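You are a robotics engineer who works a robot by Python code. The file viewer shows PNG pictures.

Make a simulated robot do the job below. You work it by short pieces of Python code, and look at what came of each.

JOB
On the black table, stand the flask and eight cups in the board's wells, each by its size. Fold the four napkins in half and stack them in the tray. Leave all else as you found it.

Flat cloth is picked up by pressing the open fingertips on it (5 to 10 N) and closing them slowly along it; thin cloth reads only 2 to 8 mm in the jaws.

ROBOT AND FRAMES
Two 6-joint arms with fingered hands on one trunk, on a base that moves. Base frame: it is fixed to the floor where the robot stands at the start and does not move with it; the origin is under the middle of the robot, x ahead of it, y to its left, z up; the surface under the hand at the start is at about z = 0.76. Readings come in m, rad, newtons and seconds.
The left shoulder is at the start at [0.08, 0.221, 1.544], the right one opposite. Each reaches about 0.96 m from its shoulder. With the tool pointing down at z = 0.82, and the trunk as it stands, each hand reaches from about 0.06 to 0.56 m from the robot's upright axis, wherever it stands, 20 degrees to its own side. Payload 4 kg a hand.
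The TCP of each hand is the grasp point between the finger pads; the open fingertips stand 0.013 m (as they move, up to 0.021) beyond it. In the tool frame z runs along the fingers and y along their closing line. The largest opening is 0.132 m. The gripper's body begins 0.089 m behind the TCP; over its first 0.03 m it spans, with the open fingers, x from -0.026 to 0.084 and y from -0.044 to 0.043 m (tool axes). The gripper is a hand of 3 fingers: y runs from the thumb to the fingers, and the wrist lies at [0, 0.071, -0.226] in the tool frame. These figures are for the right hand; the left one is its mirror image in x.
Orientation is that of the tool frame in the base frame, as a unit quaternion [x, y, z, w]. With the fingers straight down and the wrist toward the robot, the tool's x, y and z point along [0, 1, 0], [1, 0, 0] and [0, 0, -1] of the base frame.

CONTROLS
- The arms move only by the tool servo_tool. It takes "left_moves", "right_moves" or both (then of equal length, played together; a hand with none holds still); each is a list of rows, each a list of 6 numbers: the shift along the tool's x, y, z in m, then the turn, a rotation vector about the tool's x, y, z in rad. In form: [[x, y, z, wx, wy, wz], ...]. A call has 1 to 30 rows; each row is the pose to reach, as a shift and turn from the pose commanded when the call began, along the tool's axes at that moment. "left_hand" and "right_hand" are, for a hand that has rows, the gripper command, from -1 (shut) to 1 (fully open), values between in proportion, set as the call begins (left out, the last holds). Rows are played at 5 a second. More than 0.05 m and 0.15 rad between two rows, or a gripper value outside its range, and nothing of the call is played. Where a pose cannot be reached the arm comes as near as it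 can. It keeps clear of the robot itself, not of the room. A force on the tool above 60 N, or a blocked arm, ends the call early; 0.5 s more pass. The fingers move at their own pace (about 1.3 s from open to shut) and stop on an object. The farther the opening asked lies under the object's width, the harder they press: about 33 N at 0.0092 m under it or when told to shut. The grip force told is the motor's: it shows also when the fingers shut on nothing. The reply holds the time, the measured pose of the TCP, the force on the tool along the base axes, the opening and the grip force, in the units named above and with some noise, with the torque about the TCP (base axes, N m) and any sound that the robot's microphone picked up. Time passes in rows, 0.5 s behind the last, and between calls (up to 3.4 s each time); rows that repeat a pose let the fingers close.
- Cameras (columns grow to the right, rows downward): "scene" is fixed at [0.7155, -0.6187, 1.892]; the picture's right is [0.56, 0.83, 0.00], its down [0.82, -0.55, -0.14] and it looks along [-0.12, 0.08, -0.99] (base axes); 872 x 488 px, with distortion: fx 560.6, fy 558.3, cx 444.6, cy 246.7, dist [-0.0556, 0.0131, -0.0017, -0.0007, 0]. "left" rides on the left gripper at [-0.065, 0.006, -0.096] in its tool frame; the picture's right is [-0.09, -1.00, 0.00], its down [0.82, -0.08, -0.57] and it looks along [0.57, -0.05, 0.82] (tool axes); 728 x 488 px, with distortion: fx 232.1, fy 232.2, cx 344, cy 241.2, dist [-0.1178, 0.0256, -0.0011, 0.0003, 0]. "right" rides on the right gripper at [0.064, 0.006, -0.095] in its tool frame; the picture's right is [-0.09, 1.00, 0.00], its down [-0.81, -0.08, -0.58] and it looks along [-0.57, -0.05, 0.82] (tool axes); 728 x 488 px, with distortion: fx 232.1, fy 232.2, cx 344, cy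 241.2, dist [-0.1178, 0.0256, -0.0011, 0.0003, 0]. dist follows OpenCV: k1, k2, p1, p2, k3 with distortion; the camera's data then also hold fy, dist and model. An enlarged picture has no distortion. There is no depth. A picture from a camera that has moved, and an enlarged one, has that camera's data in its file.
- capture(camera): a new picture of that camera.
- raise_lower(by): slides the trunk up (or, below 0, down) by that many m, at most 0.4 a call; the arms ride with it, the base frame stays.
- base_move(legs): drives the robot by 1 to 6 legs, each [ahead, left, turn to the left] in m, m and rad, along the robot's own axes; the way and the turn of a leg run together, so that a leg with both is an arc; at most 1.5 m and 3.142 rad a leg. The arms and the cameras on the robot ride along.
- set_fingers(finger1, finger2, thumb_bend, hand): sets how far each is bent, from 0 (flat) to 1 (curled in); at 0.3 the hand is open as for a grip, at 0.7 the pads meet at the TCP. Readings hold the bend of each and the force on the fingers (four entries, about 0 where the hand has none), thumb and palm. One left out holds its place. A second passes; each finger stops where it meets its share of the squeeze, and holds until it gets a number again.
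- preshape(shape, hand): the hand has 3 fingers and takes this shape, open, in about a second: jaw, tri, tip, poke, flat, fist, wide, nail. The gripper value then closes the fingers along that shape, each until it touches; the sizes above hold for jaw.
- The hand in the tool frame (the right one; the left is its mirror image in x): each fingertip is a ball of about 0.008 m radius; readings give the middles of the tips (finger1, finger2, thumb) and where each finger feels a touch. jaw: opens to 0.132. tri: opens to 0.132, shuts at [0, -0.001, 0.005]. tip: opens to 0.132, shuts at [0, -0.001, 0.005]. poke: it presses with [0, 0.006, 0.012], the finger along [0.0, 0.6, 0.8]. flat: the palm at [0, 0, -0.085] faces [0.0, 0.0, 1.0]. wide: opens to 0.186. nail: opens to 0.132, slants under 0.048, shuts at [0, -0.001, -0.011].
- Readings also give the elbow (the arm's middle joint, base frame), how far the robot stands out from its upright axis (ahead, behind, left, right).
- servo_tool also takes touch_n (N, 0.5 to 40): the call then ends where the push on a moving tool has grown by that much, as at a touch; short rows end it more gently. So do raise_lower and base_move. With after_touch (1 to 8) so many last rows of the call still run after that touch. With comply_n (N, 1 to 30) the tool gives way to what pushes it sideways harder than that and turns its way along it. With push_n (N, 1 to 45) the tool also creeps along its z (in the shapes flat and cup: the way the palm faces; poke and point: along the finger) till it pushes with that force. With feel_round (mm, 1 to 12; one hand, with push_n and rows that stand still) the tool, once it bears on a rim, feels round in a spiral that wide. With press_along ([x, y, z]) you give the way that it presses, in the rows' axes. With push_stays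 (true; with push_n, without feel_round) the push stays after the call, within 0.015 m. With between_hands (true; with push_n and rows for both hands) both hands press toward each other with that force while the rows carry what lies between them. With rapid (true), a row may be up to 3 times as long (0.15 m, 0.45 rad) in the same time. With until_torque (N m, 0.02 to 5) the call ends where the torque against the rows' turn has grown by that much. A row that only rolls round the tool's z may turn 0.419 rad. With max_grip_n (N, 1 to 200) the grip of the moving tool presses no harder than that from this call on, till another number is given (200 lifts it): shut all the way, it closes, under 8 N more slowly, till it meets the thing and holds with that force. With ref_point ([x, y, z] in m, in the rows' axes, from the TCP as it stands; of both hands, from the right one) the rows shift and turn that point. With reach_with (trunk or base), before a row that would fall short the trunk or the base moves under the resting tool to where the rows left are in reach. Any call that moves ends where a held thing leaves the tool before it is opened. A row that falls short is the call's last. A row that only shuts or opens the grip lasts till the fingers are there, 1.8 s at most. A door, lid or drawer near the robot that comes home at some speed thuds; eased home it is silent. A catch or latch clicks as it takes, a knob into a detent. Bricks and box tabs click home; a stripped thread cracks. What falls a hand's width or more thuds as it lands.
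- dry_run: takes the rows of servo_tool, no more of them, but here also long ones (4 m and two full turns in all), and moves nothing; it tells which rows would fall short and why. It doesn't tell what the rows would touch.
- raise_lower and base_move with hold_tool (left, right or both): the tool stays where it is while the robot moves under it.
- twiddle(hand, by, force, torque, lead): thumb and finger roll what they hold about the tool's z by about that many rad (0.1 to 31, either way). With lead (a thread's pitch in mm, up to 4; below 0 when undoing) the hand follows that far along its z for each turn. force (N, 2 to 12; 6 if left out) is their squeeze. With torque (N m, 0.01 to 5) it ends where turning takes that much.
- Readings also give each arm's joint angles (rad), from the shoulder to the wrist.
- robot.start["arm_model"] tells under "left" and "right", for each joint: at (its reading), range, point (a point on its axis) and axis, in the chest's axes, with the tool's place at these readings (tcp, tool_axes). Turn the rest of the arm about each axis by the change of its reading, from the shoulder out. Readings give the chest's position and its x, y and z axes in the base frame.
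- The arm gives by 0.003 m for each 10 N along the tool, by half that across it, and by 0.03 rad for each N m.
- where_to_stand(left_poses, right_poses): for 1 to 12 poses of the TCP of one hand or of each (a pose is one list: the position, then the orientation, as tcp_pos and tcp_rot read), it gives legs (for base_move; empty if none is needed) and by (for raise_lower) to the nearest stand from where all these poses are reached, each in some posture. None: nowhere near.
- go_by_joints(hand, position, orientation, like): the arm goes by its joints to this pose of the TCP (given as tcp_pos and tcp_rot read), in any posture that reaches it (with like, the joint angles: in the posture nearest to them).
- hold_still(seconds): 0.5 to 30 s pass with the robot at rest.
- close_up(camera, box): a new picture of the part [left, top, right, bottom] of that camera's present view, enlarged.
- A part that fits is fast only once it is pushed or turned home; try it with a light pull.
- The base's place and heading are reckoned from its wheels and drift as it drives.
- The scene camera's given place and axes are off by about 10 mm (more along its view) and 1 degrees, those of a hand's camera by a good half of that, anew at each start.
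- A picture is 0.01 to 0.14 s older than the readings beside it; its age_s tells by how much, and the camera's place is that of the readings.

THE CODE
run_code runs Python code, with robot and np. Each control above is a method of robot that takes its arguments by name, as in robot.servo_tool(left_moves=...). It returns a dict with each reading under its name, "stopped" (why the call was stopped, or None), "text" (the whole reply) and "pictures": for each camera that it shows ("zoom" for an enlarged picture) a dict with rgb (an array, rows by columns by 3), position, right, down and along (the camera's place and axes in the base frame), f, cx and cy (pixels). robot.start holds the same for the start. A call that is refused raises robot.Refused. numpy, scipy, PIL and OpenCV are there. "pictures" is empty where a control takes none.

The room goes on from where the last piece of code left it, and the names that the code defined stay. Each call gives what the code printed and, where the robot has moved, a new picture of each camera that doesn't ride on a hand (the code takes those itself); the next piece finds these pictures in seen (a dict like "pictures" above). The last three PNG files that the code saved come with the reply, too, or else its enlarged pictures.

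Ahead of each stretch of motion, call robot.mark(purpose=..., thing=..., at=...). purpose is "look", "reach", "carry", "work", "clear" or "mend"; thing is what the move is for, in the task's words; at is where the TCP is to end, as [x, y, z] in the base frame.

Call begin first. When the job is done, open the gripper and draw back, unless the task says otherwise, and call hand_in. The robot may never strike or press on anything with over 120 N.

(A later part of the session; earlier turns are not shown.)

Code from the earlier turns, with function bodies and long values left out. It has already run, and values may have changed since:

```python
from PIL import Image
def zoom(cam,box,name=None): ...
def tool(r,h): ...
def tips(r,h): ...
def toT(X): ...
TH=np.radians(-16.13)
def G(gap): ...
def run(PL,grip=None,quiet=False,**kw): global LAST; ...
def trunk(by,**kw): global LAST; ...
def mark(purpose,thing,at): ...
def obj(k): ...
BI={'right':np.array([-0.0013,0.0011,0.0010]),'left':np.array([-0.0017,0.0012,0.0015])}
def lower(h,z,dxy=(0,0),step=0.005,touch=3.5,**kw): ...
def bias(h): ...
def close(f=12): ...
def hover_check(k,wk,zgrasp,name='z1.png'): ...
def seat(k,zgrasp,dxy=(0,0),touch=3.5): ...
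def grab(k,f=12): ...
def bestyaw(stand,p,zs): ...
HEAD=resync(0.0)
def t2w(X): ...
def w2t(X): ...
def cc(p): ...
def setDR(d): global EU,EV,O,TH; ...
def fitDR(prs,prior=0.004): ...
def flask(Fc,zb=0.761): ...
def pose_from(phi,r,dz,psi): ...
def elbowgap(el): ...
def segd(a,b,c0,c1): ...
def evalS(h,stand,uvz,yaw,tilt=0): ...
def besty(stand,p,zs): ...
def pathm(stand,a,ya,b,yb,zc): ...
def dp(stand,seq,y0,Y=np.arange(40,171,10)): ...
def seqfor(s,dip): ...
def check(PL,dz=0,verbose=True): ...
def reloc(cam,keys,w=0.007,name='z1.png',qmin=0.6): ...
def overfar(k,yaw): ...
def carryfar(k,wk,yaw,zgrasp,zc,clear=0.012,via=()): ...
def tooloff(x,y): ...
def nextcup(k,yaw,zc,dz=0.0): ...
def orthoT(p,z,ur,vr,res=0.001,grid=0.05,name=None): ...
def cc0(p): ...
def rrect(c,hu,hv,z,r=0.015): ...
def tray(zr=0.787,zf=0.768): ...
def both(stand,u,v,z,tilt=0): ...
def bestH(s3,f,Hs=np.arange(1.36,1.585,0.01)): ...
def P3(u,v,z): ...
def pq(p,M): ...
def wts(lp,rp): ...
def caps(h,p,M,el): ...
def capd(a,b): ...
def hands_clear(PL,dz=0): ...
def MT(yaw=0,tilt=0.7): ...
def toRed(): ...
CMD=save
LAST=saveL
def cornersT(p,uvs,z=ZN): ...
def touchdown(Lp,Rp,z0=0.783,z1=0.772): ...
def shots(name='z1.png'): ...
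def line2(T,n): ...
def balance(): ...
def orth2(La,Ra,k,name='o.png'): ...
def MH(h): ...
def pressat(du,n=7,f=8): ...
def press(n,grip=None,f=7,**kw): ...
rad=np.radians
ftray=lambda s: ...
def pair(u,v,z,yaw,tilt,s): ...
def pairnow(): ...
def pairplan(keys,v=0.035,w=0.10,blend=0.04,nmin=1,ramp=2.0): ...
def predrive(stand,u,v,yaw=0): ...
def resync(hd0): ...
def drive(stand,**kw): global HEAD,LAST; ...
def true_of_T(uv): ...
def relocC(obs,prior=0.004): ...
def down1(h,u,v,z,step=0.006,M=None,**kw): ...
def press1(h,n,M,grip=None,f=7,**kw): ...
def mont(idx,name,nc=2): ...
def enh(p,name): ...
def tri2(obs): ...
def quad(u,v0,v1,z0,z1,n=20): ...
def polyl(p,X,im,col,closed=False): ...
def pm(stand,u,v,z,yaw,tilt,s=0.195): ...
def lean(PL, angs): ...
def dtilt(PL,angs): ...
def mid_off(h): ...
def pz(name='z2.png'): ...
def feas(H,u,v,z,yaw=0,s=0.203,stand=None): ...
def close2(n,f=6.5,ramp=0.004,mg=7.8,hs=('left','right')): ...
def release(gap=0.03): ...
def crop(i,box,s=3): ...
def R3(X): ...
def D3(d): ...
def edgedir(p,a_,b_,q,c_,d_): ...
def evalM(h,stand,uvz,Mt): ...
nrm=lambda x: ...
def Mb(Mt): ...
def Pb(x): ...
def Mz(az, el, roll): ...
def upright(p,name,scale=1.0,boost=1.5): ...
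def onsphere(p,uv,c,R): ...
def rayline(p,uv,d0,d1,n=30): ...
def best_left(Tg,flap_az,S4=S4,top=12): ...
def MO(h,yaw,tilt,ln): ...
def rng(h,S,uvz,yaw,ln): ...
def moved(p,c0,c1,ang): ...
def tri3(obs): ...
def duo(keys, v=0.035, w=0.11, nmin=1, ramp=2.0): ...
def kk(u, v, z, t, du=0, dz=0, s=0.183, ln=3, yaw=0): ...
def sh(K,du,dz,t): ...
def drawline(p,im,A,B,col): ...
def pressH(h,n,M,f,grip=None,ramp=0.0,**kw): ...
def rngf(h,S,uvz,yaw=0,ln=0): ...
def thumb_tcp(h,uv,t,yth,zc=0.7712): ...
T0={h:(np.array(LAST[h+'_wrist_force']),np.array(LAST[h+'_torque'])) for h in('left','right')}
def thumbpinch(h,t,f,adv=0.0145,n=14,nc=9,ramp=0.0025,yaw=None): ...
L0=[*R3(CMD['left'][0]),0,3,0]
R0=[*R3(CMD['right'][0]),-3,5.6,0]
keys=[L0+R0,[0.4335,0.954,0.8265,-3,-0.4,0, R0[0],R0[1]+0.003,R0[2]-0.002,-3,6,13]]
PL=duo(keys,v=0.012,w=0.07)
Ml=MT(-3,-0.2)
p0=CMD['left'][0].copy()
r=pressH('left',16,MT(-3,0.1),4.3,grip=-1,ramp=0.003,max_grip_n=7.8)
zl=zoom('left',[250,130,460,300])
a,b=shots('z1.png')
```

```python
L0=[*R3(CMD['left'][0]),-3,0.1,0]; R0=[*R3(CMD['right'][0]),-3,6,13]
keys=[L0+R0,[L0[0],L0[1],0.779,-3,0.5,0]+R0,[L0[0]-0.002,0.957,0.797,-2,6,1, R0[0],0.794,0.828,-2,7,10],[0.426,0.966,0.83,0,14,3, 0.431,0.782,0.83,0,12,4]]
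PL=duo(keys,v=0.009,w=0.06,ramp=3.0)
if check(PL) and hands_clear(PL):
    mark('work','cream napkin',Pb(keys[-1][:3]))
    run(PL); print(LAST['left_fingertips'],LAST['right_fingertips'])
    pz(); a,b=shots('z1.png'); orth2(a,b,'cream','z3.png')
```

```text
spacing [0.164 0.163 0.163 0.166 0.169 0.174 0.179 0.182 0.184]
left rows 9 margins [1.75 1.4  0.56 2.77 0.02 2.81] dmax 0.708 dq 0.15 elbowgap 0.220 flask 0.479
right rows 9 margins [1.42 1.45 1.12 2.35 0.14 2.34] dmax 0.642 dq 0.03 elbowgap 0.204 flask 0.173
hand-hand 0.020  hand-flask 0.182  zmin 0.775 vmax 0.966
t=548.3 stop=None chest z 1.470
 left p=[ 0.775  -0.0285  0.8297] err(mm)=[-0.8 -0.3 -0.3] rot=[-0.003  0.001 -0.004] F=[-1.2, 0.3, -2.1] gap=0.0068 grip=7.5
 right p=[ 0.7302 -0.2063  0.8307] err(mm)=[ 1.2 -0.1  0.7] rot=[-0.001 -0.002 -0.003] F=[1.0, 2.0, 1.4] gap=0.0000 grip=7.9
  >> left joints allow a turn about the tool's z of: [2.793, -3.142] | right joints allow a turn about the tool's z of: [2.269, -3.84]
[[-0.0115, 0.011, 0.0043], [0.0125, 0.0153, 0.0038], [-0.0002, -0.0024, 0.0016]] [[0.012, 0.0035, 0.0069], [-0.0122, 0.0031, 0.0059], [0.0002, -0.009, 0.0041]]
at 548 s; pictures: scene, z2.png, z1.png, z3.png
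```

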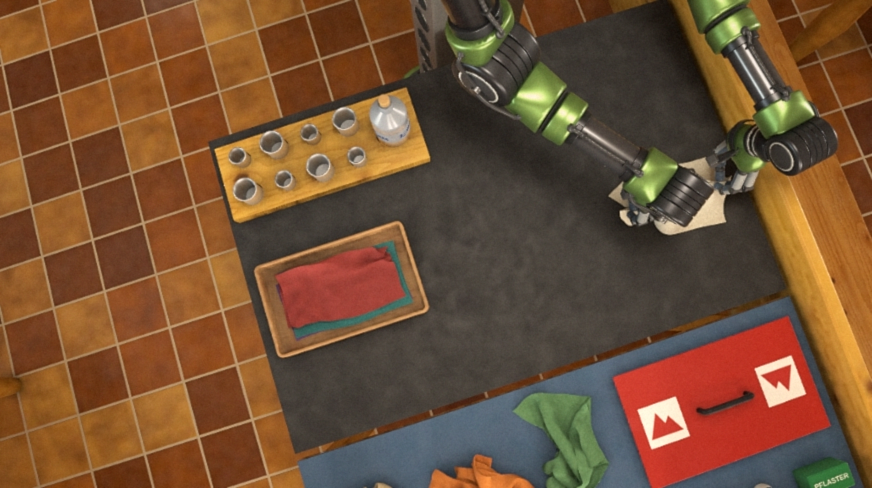

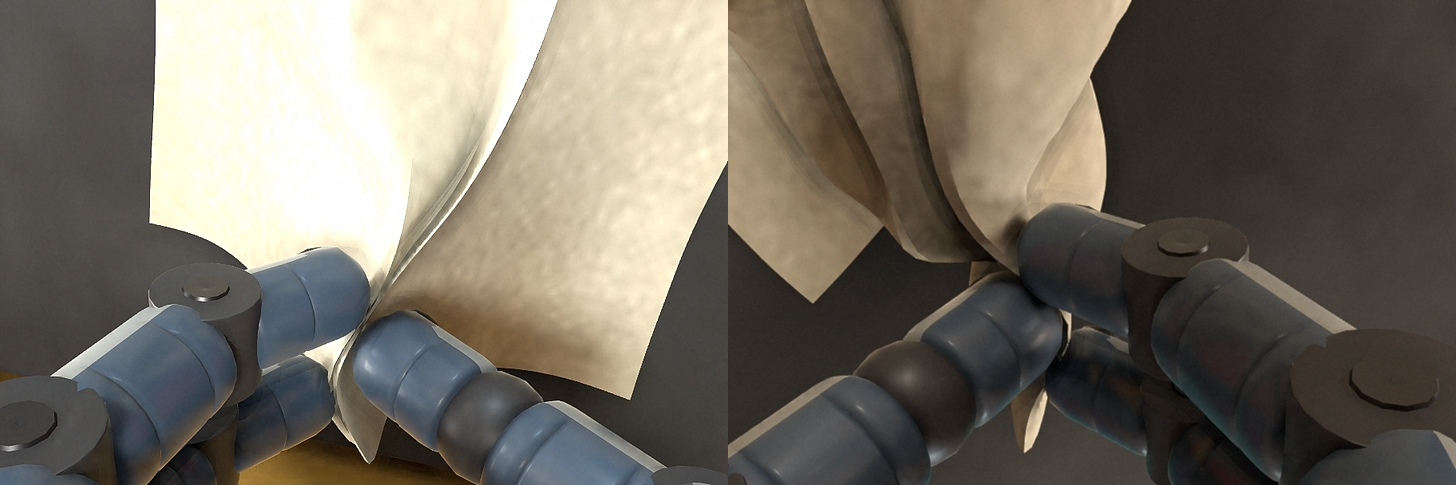

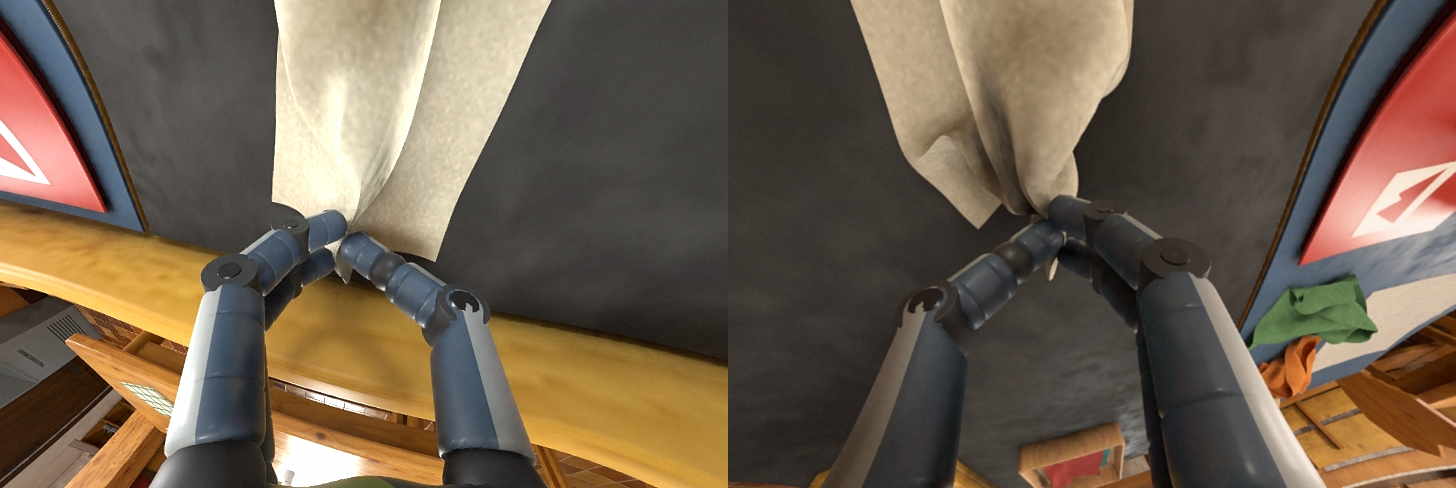

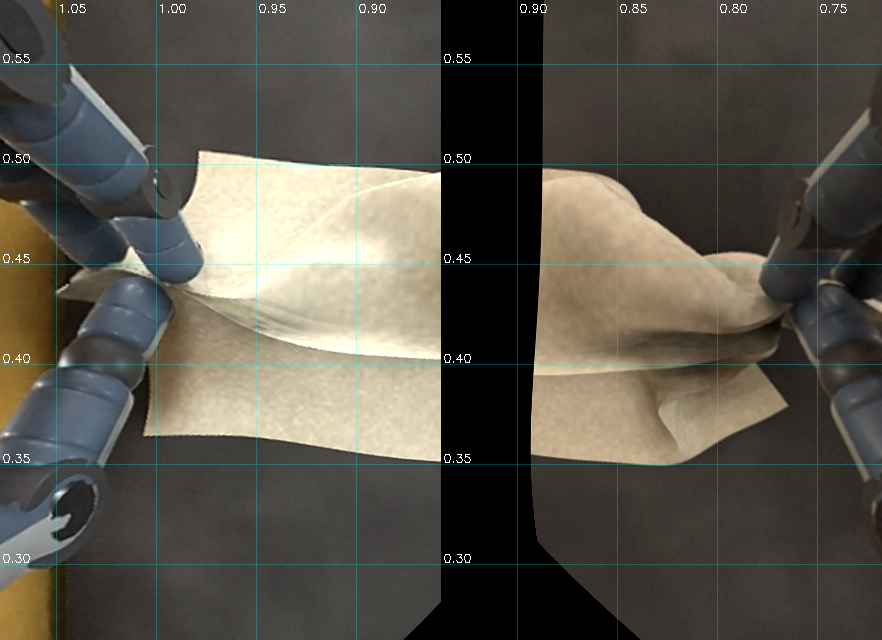

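```python
def kc(u,v,z,t,du=0,dz=0,s=0.187,ln=3,yaw=0):
    # pinch-line centre; left pinch lies +0.006, right -0.003 along tool y
    c,sn=np.cos(rad(t)),np.sin(rad(t))
    return [u+du-0.006*c,v+s/2,z+dz-0.006*sn,yaw,t,ln, u+0.003*c,v-s/2,z+0.003*sn,yaw,t,ln]
keys=[keys[-1],kc(0.432,0.872,0.86,22),kc(0.435,0.866,0.885,29,s=0.189)]
PL=duo(keys,v=0.016,w=0.07)
if check(PL) and hands_clear(PL):
    mark('carry','cream napkin',Pb(keys[-1][:3])+[0,0,0.064])
    run(PL); trunk(0.064); print(LAST['left_fingertips'],LAST['right_fingertips'])
    pz(); a,b=shots('z1.png'); zs=zoom('scene',[600,120,800,270],'z3.png')
```

```text
spacing [0.184 0.185 0.187 0.188 0.189 0.189]
left rows 6 margins [1.82 1.24 0.92 2.83 0.02 2.8 ] dmax 0.615 dq 0.08 elbowgap 0.166 flask 0.471
right rows 6 margins [1.35 1.29 0.98 2.53 0.14 2.27] dmax 0.627 dq 0.08 elbowgap 0.155 flask 0.130
hand-hand 0.025  hand-flask 0.140  zmin 0.833 vmax 0.966
t=549.9 stop=None chest z 1.470
 left p=[ 0.7771 -0.0352  0.8814] err(mm)=[-0.7 -0.6 -0.7] rot=[ 0.005  0.002 -0.002] F=[-2.2, 0.1, -2.2] gap=0.0068 grip=8.0
 right p=[ 0.7337 -0.218   0.8873] err(mm)=[1.3 0.2 0.8] rot=[ 0.004 -0.003  0.002] F=[0.5, 1.7, 1.9] gap=0.0000 grip=7.6
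  >> left joints allow a turn about the tool's z of: [2.618, -3.142] | right joints allow a turn about the tool's z of: [2.094, -3.84]
t=551.5 stop=None chest z 1.534
 left p=[ 0.777  -0.035   0.9445] err(mm)=[-0.8 -0.4 -1.7] rot=[ 0.002  0.003 -0.004] F=[-1.8, -0.5, -2.3] gap=0.0068 grip=8.0
 right p=[ 0.7339 -0.2188  0.9504] err(mm)=[ 1.5 -0.6 -0.2] rot=[ 0.003 -0.001  0.002] F=[0.8, 1.6, 2.1] gap=0.0000 grip=8.0
[[-0.0115, 0.011, 0.0043], [0.0125, 0.0153, 0.0038], [-0.0002, -0.0024, 0.0016]] [[0.012, 0.0035, 0.0069], [-0.0119, 0.0021, 0.0062], [0.0002, -0.009, 0.0041]]
at 553 s; pictures: scene, z2.png, z1.png, z3.png
```

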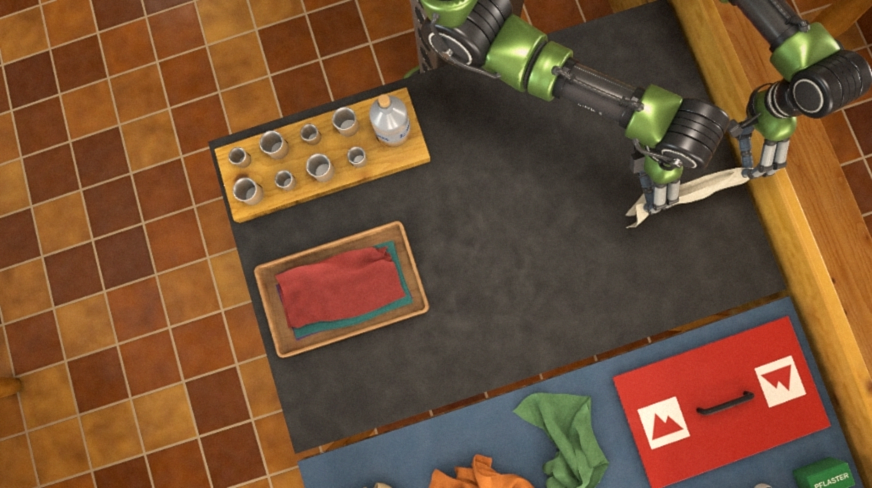

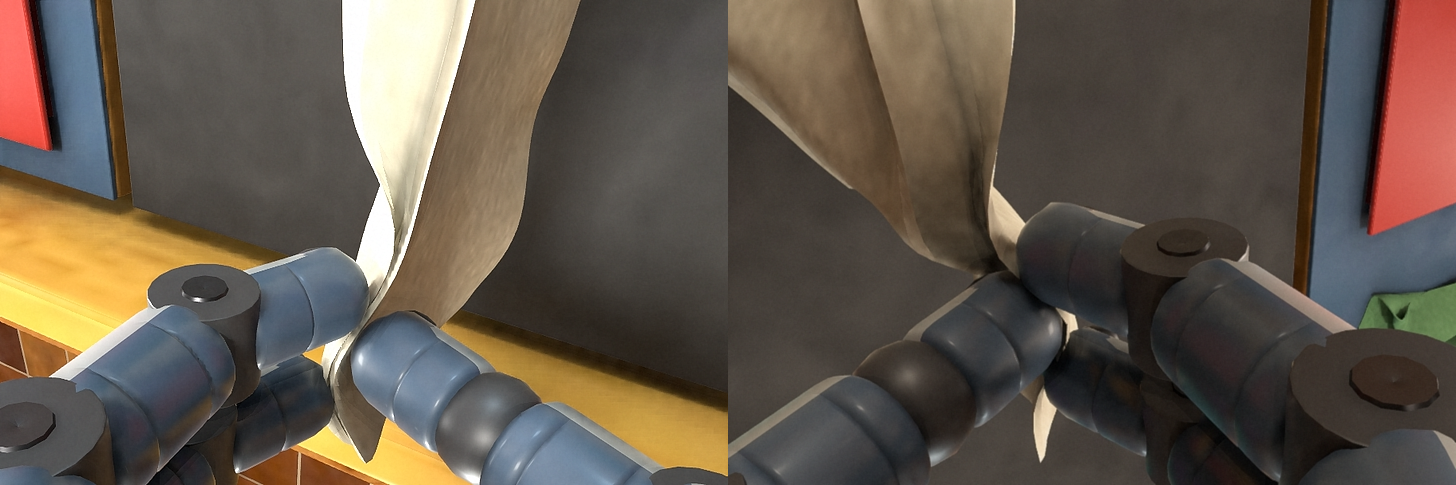

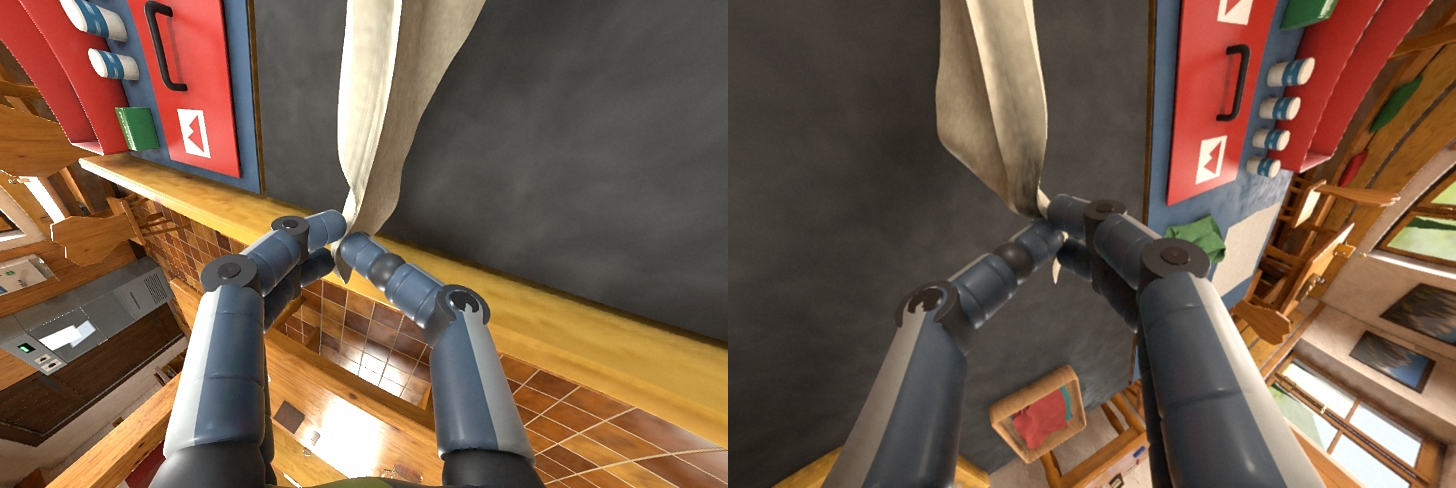

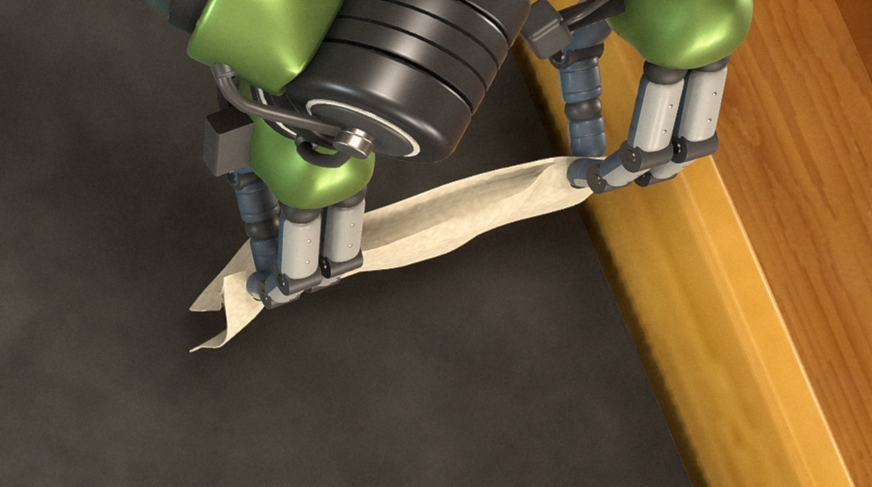

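```python
SC=(-0.05,0.345,HEAD-TH)
for k_ in (kc(0.47,0.19,0.945,30),kc(0.45,0.19,0.90,26),kc(0.41,0.19,0.85,20),kc(0.36,0.19,0.808,15)):
    print(evalM('left',(*SC,1.534),k_[:3],MO('left',*k_[3:6]))[0],evalM('right',(*SC,1.534),k_[6:9],MO('right',*k_[9:]))[0])
mark('carry','cream napkin',P3(0.43,0.635,0.945))
drive(SC)
print(LAST['left_fingertips'],LAST['right_fingertips'],R3(CMD['left'][0]),R3(CMD['right'][0]))
a,b=shots('z1.png')
```

```text
0.29 0.09
0.35 0.14
0.36 0.18
0.27 0.22
t=555.1 stop=None chest z 1.534
 left p=[ 0.6863 -0.3445  0.9451] err(mm)=[ 0.5 -0.5 -1. ] rot=[0. 0. 0.] F=[-2.2, 0.0, -2.3] gap=0.0068 grip=7.5
 right p=[ 0.6428 -0.5275  0.9509] err(mm)=[ 0.5 -0.4 -0.8] rot=[0. 0. 0.] F=[0.1, 1.5, 2.1] gap=0.0000 grip=8.1
axis [-0.0526  0.3478] heading 12.002558953079877
[[-0.0115, 0.011, 0.0043], [0.0125, 0.0153, 0.0038], [-0.0002, -0.0024, 0.0016]] [[0.012, 0.0035, 0.0069], [-0.0115, 0.0025, 0.0044], [0.0002, -0.009, 0.0041]] [0.4282 0.6377 0.9461] [0.4378 0.4497 0.9517]
at 555 s; pictures: scene, z1.png
```

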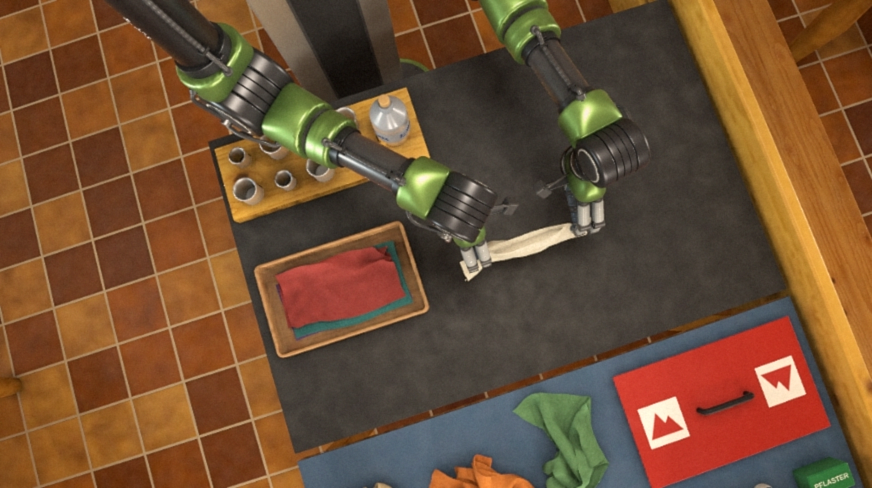

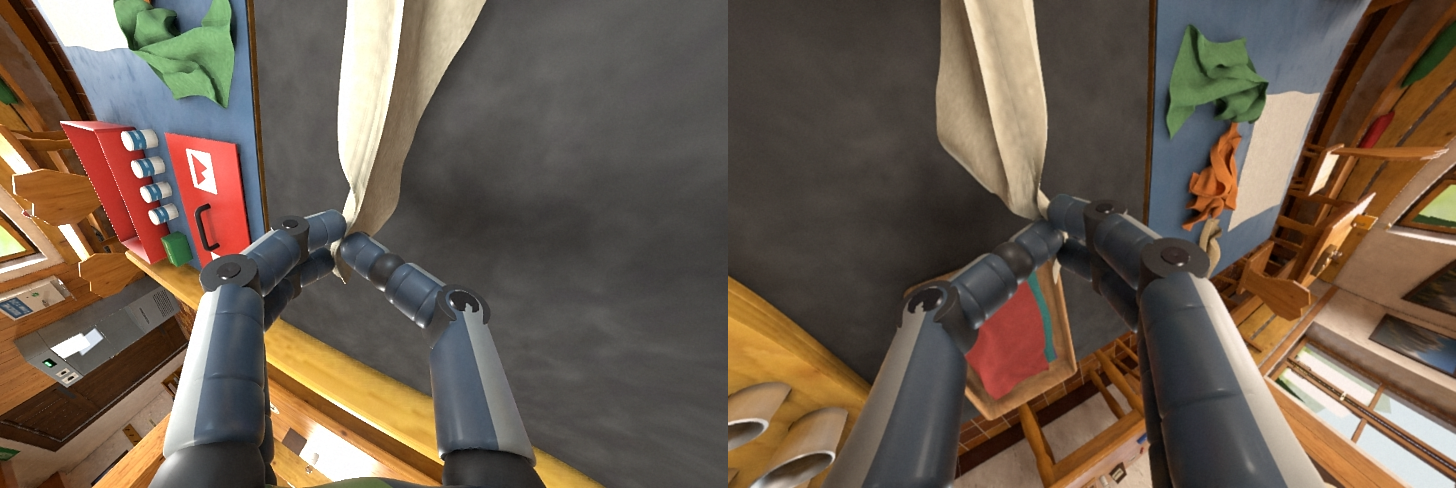

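```python
zs=zoom('scene',[445,200,605,295]); zs['cam']='scene'; Image.fromarray(zs['rgb']).save('z3.png')
print(R3(tool(LAST,'left')[0]),R3(tool(LAST,'right')[0]))
ims=[orthoT(cc(zs),z_,(0.38,0.50),(0.38,0.70),res=0.0003,grid=0.02) for z_ in (0.815,0.85)]
Image.fromarray(np.vstack(ims)).save('z2.png')
ims=[np.hstack([orthoT(cc(a),z_,(0.38,0.50),(0.52,0.70),res=0.0003,grid=0.02),orthoT(cc(b),z_,(0.38,0.50),(0.38,0.56),res=0.0003,grid=0.02)]) for z_ in (0.815,0.845)]
Image.fromarray(np.vstack(ims)).save('z1.png')
```

```text
[0.4288 0.6373 0.9451] [0.4384 0.4495 0.9509]
at 555 s; pictures: z3.png, z2.png, z1.png
```

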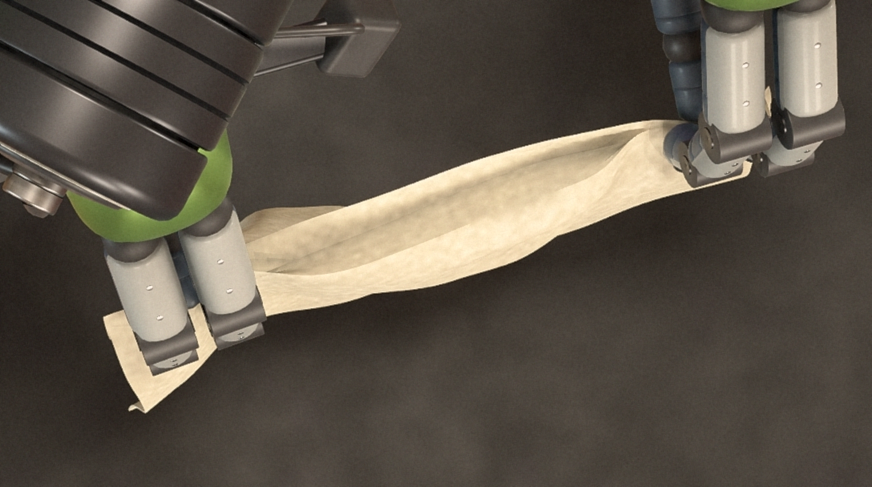

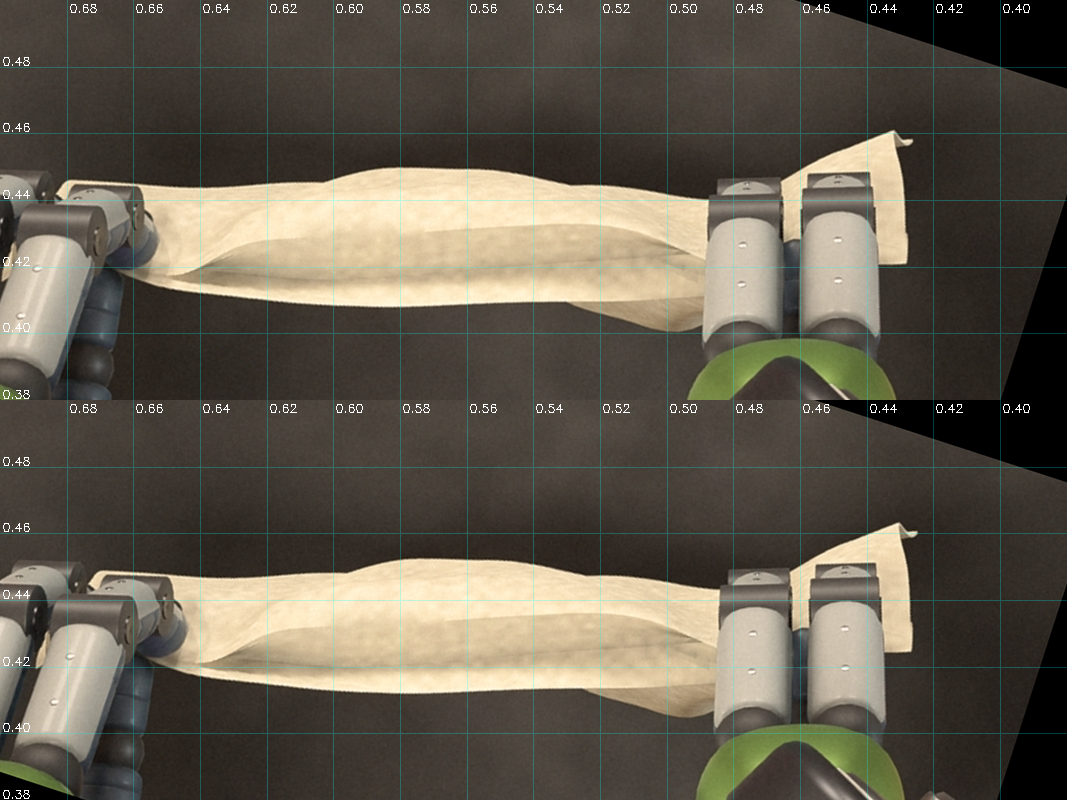

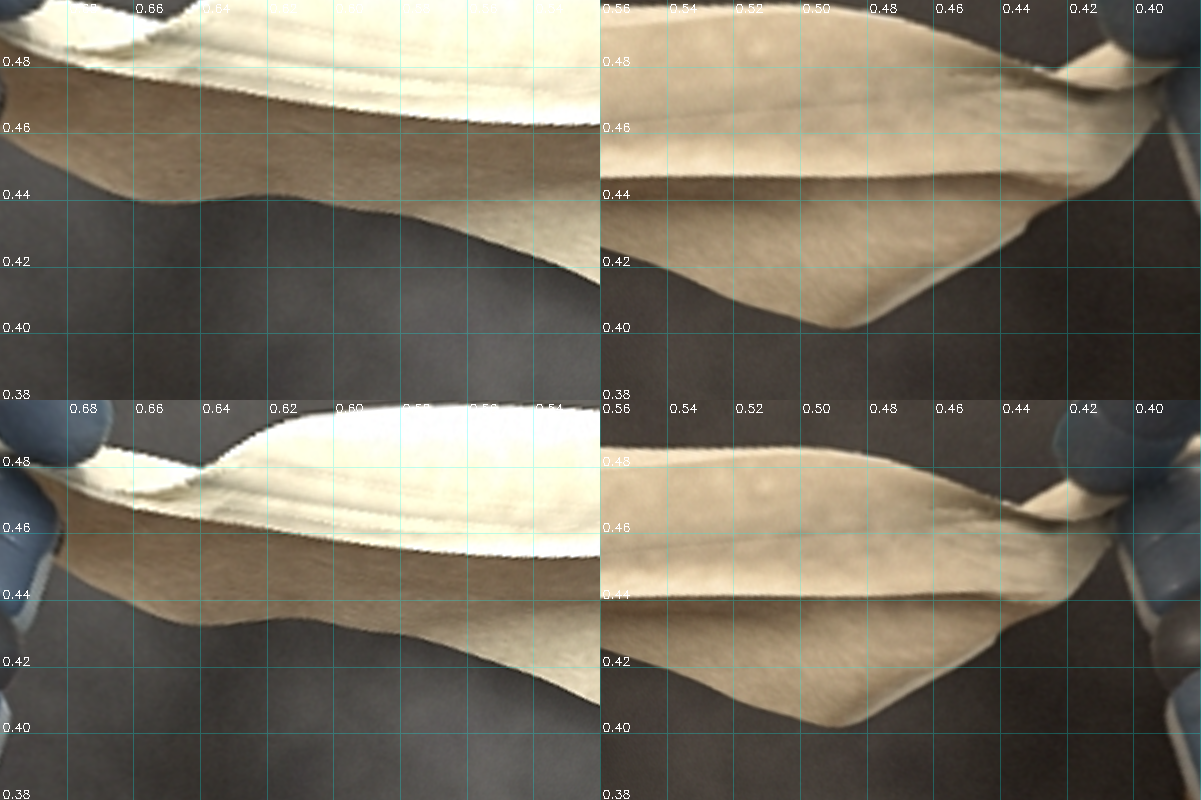

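```python
a,b=shots('z1.png')
r=robot.capture(camera='scene'); Image.fromarray(r['pictures']['scene']['rgb']).resize((1744,976),Image.LANCZOS).save('z2.png')
for h in ('left','right'): print(h,toT(CMD[h][0]))
```

```text
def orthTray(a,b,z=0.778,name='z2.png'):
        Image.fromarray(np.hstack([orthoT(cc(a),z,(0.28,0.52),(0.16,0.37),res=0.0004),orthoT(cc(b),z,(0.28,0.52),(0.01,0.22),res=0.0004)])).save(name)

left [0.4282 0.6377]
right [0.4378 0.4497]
at 555 s; pictures: z1.png, z2.png
```

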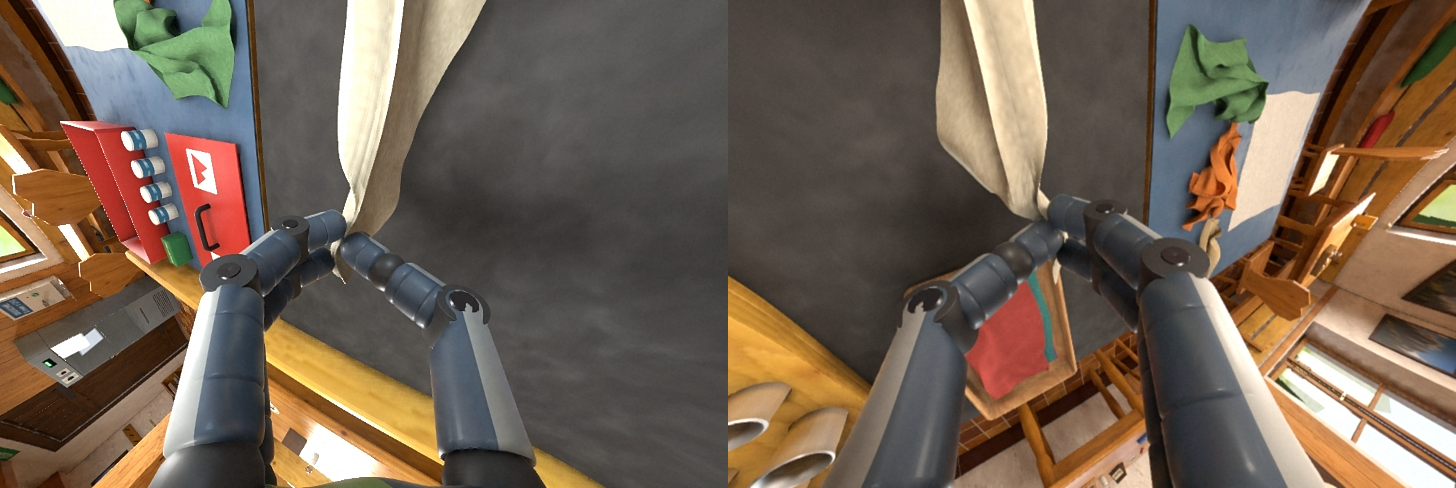

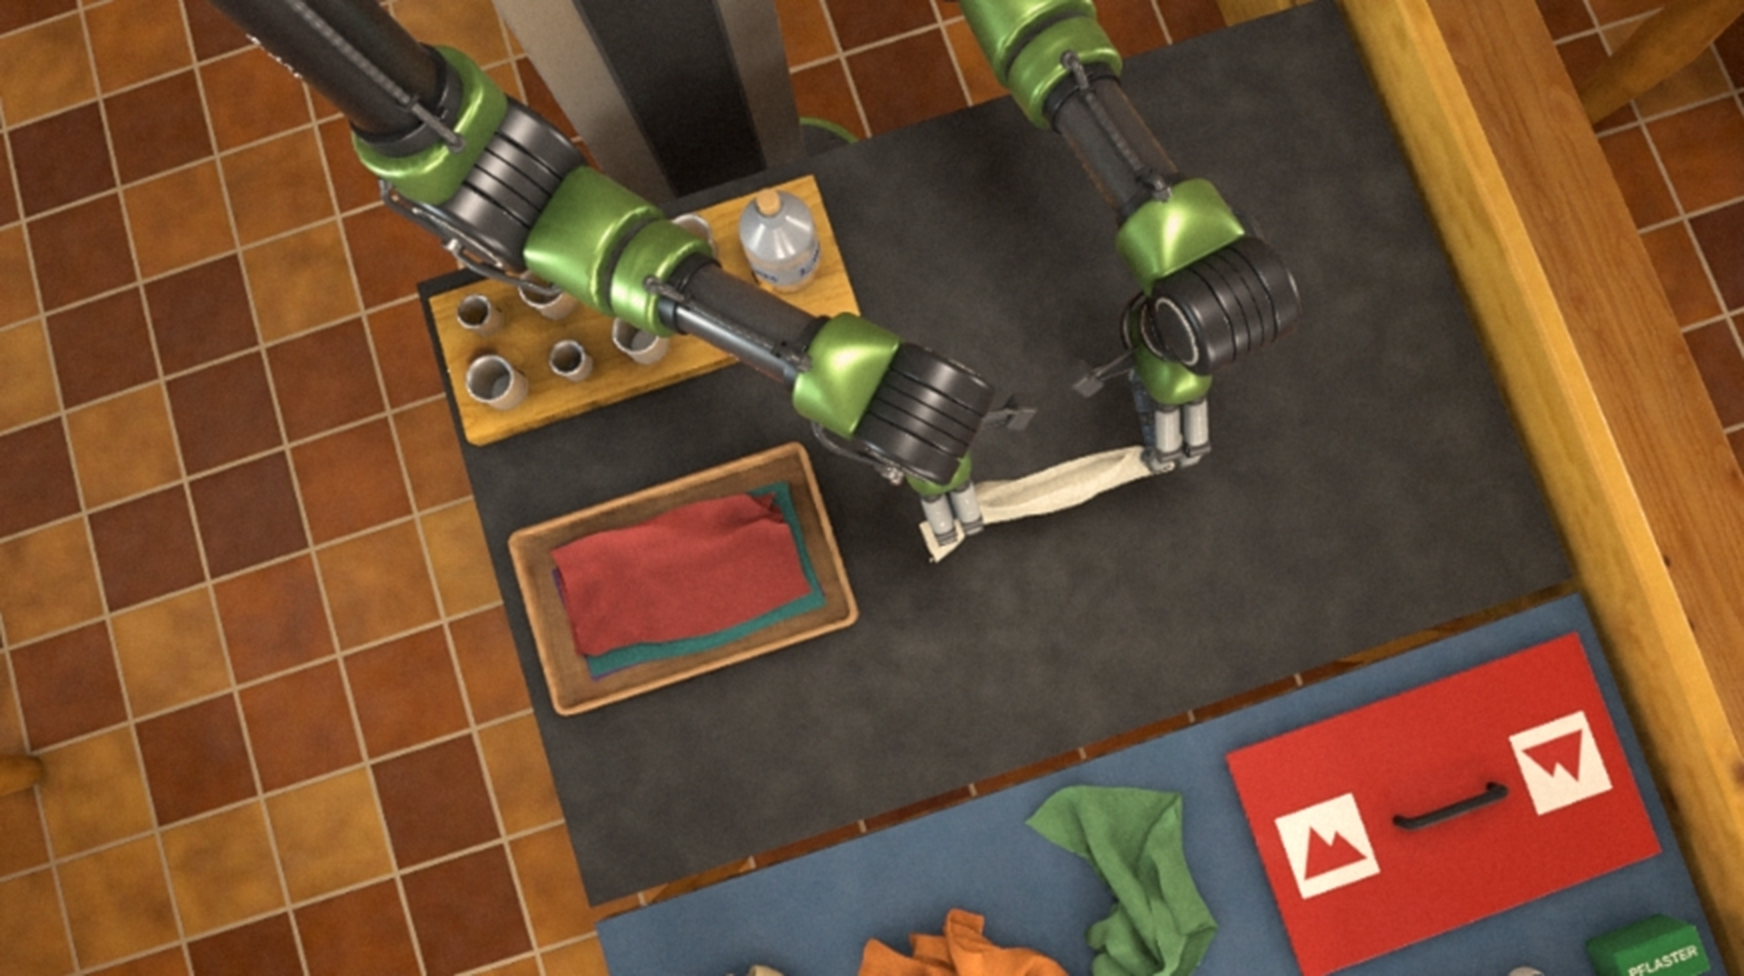

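```python
def k2(ul,zl,ur,zr,t,vc=0.192,s=0.185,ln=3):
    dv=np.sqrt(s*s-(ul-ur)**2-(zl-zr)**2); c,sn=np.cos(rad(t)),np.sin(rad(t))
    return [ul-0.006*c,vc+dv/2,zl-0.006*sn,0,t,ln, ur+0.003*c,vc-dv/2,zr+0.003*sn,0,t,ln]
def know(t,ln=3):
    l=CMD['left'][0]; r=CMD['right'][0]
    return [*toT(l),l[2],0,t,ln,*toT(r),r[2],0,t,ln]
K0=know(29); print(np.round(K0,4))
KA=k2(0.462,0.946,0.468,0.958,29,vc=0.40,s=0.186)
KA2=k2(0.49,0.932,0.505,0.955,29,vc=0.235,s=0.186)
KB=k2(0.497,0.905,0.515,0.934,29)
PL1=duo([K0,KA,KA2,KB],v=0.028,ramp=3.0)
print(check(PL1),hands_clear(PL1))
for K in [k2(0.47,0.875,0.48,0.905,27),k2(0.45,0.864,0.437,0.89,25),k2(0.44,0.853,0.44,0.872,23),k2(0.373,0.807,0.376,0.807,16)]:
    print(evalM('left',SC,K[:3],MO('left',*K[3:6])),evalM('right',SC,K[6:9],MO('right',*K[9:])))
```

```text
[ 0.4282  0.6377  0.9461  0.     29.      3.      0.4378  0.4497  0.9517  0.     29.      3.    ]
spacing [0.188 0.188 0.188 0.187 0.187 0.187 0.187 0.187 0.187 0.187 0.187 0.187 0.187 0.187 0.187 0.187]
left rows 16 margins [1.11 1.23 0.85 2.73 0.08 2.5 ] dmax 0.680 dq 0.12 elbowgap 0.165 flask 0.184
right rows 16 margins [1.36 1.15 0.79 2.7  0.05 2.28] dmax 0.555 dq 0.08 elbowgap 0.137 flask 0.182
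hand-hand 0.027  hand-flask 0.195  zmin 0.902 vmax 0.631
True True
Traceback (most recent call last):
  File "code269", line 14, in <module>
    print(evalM('left',SC,K[:3],MO('left',*K[3:6])),evalM('right',SC,K[6:9],MO('right',*K[9:])))
          ~~~~~^^^^^^^^^^^^^^^^^^^^^^^^^^^^^^^^^^^^
  File "code165", line 2, in evalM
    u0,v0,hd,H=stand; c=np.array([u0,v0,H]); Rh=Rz(hd)
    ^^^^^^^^^^
ValueError: not enough values to unpack (expected 4, got 3)
at 555 s; pictures: scene
```

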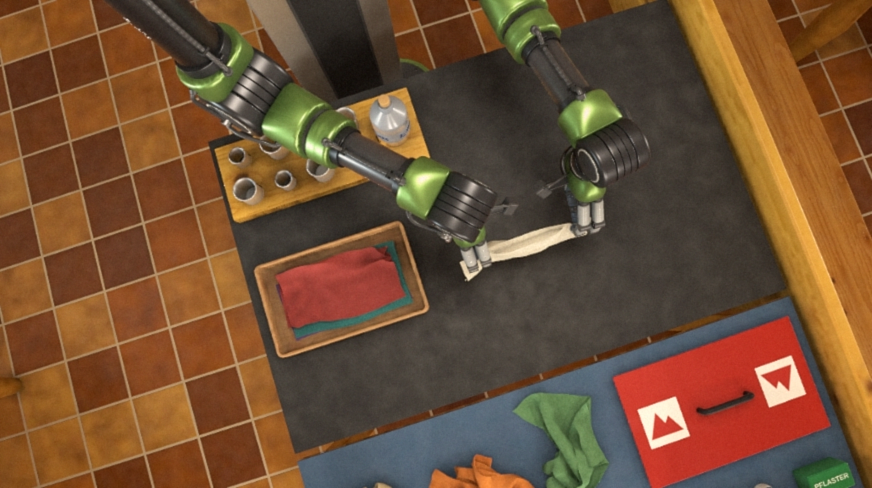

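```python
KC_=k2(0.472,0.877,0.48,0.906,27); KD=k2(0.45,0.864,0.437,0.89,25); KE=k2(0.44,0.853,0.44,0.872,23); KF=k2(0.408,0.83,0.408,0.838,20); KG=k2(0.373,0.807,0.376,0.807,16)
PLx=duo([K0,KA,KA2,KB,KC_,KD,KE,KF,KG],v=0.028,ramp=1.0)
print(check(PLx),hands_clear(PLx))
```

```text
spacing [0.188 0.188 0.187 0.187 0.187 0.187 0.187 0.187 0.187 0.187 0.187 0.187 0.187 0.187 0.187 0.186 0.185 0.185 0.186 0.185 0.185 0.185]
left rows 22 margins [1.04 1.24 0.72 2.59 0.08 2.47] dmax 0.694 dq 0.15 elbowgap 0.165 flask 0.138
right rows 22 margins [1.38 1.05 0.79 2.7  0.05 2.3 ] dmax 0.588 dq 0.08 elbowgap 0.106 flask 0.184
hand-hand 0.025  hand-flask 0.150  zmin 0.805 vmax 0.622
True True
at 555 s; pictures: scene
```

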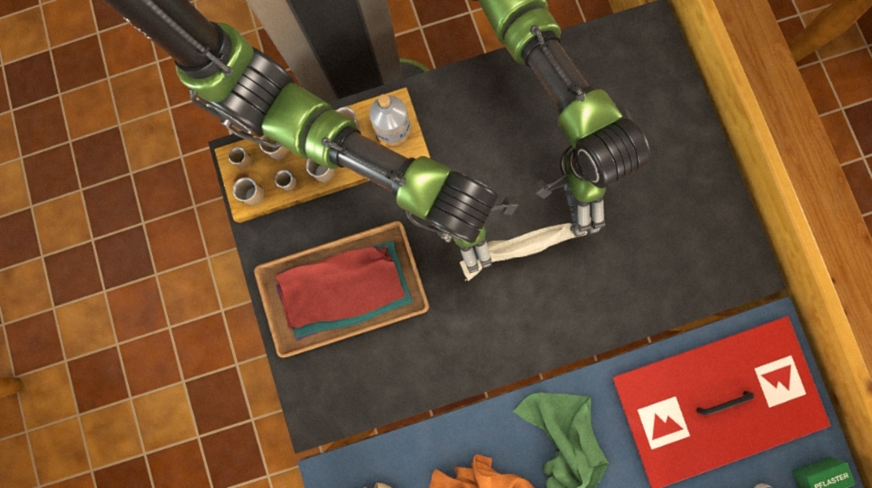

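```python
KA2=k2(0.488,0.935,0.503,0.956,29,vc=0.24,s=0.186)
KB=k2(0.497,0.915,0.515,0.942,29)
PL1=duo([K0,KA,KA2,KB],v=0.028,ramp=3.0)
assert check(PL1) and hands_clear(PL1)
mark('carry','cream napkin into the tray',P3(0.376,0.1,0.807))
r=run(PL1)
a,b=shots('z1.png'); pz('z2.png'); z=zoom('scene',[270,240,445,370],'z3.png')
```

```text
spacing [0.188 0.188 0.188 0.187 0.187 0.187 0.187 0.187 0.187 0.187 0.187 0.187 0.187 0.187 0.187 0.187]
left rows 16 margins [1.11 1.23 0.9  2.73 0.08 2.49] dmax 0.674 dq 0.11 elbowgap 0.165 flask 0.183
right rows 16 margins [1.36 1.15 0.79 2.7  0.05 2.28] dmax 0.555 dq 0.07 elbowgap 0.137 flask 0.182
hand-hand 0.027  hand-flask 0.195  zmin 0.912 vmax 0.631
t=559.7 stop=None chest z 1.534
 left p=[ 0.648  -0.7049  0.9113] err(mm)=[ 0.7 -2.7 -0.8] rot=[-0.001 -0.003 -0.005] F=[-2.6, -0.3, -1.9] gap=0.0068 grip=7.7
 right p=[ 0.6209 -0.8866  0.9417] err(mm)=[-0.1 -2.3 -1.8] rot=[ 0.005 -0.003  0.001] F=[0.3, 0.9, 1.9] gap=0.0000 grip=7.3
  >> left joints allow a turn about the tool's z of: [3.491, -2.269] | right joints allow a turn about the tool's z of: [3.142, -2.618]
at 560 s; pictures: scene, z1.png, z2.png, z3.png
```

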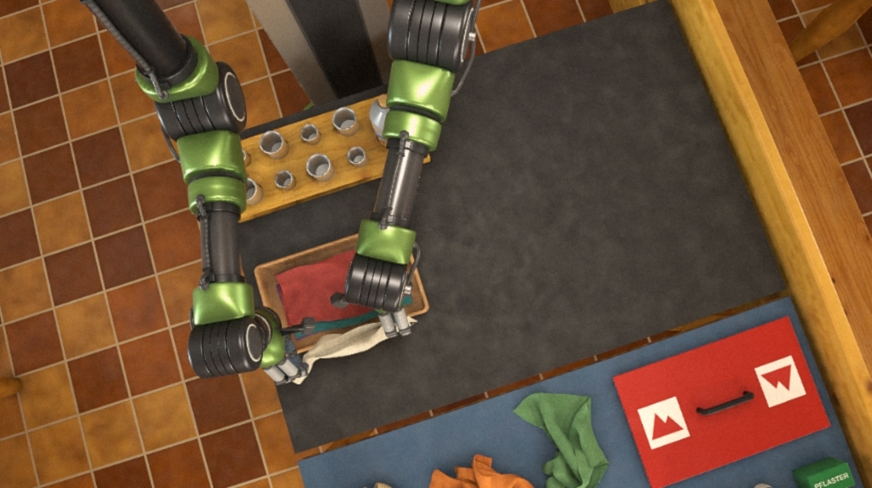

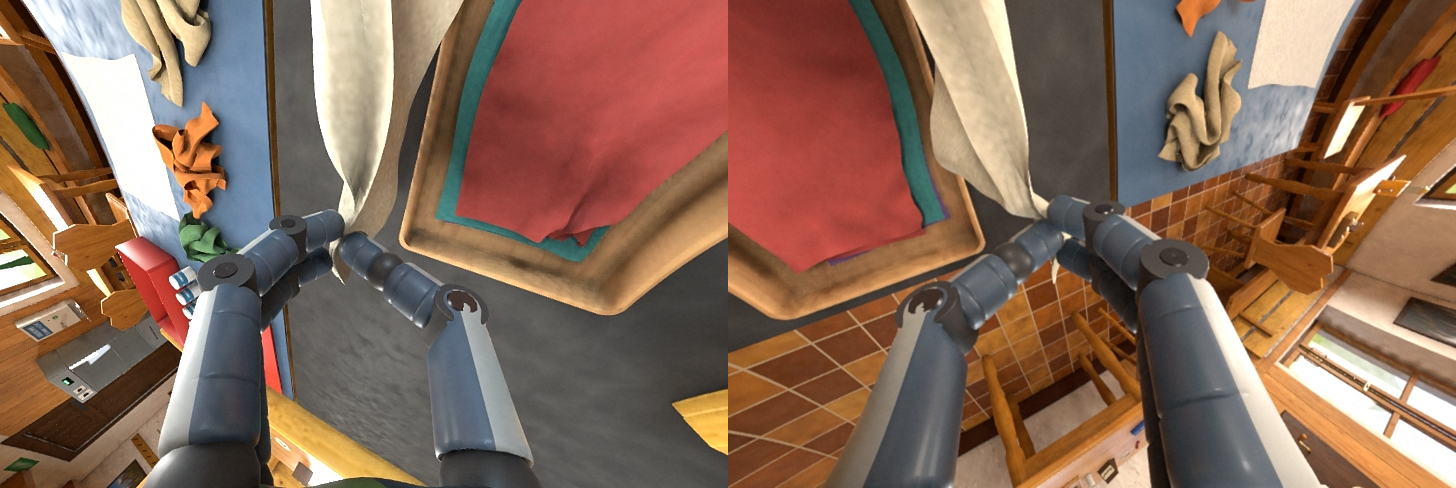

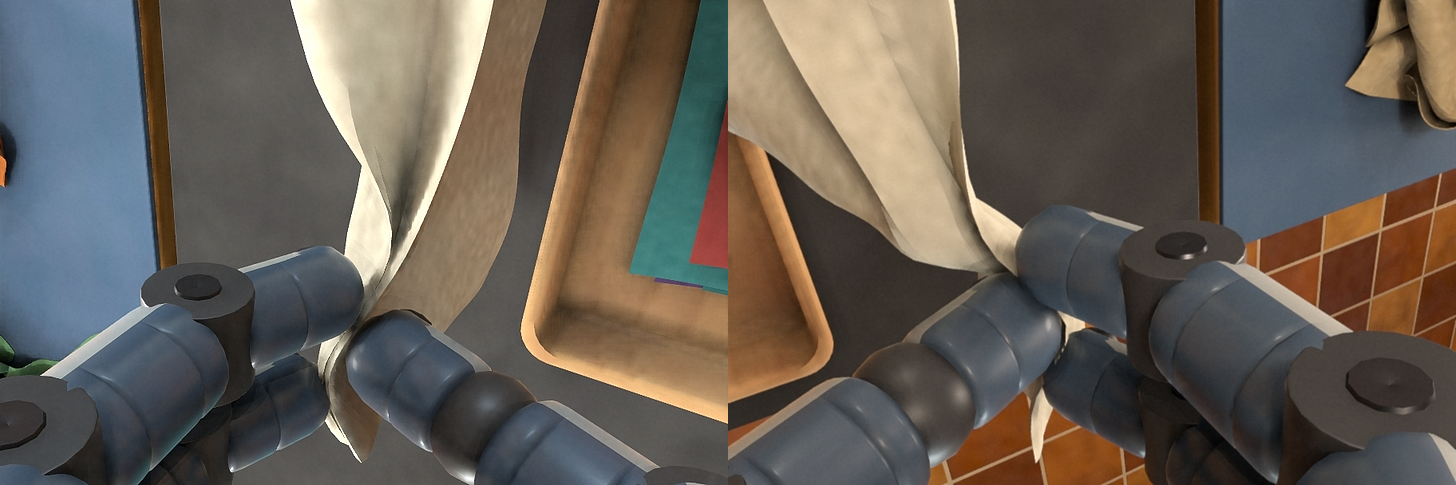

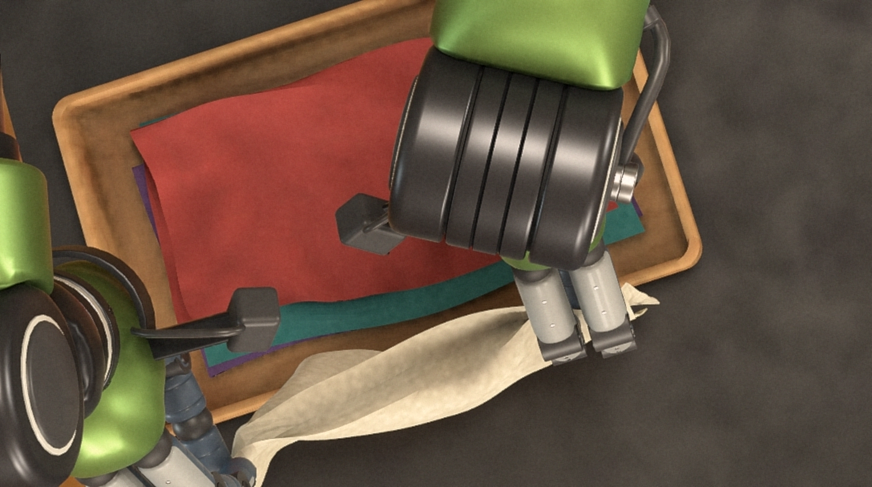

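```python
Image.fromarray(np.hstack([orthoT(cc(a),0.80,(0.28,0.56),(0.12,0.37),res=0.0004),orthoT(cc(b),0.80,(0.28,0.56),(0.0,0.25),res=0.0004)])).save('z1.png')
zs=robot.close_up(camera='scene',box=[260,290,440,400])['pictures']['zoom']; Image.fromarray(zs['rgb']).save('z2.png')
```

```text
at 560 s; pictures: z1.png, z2.png
```

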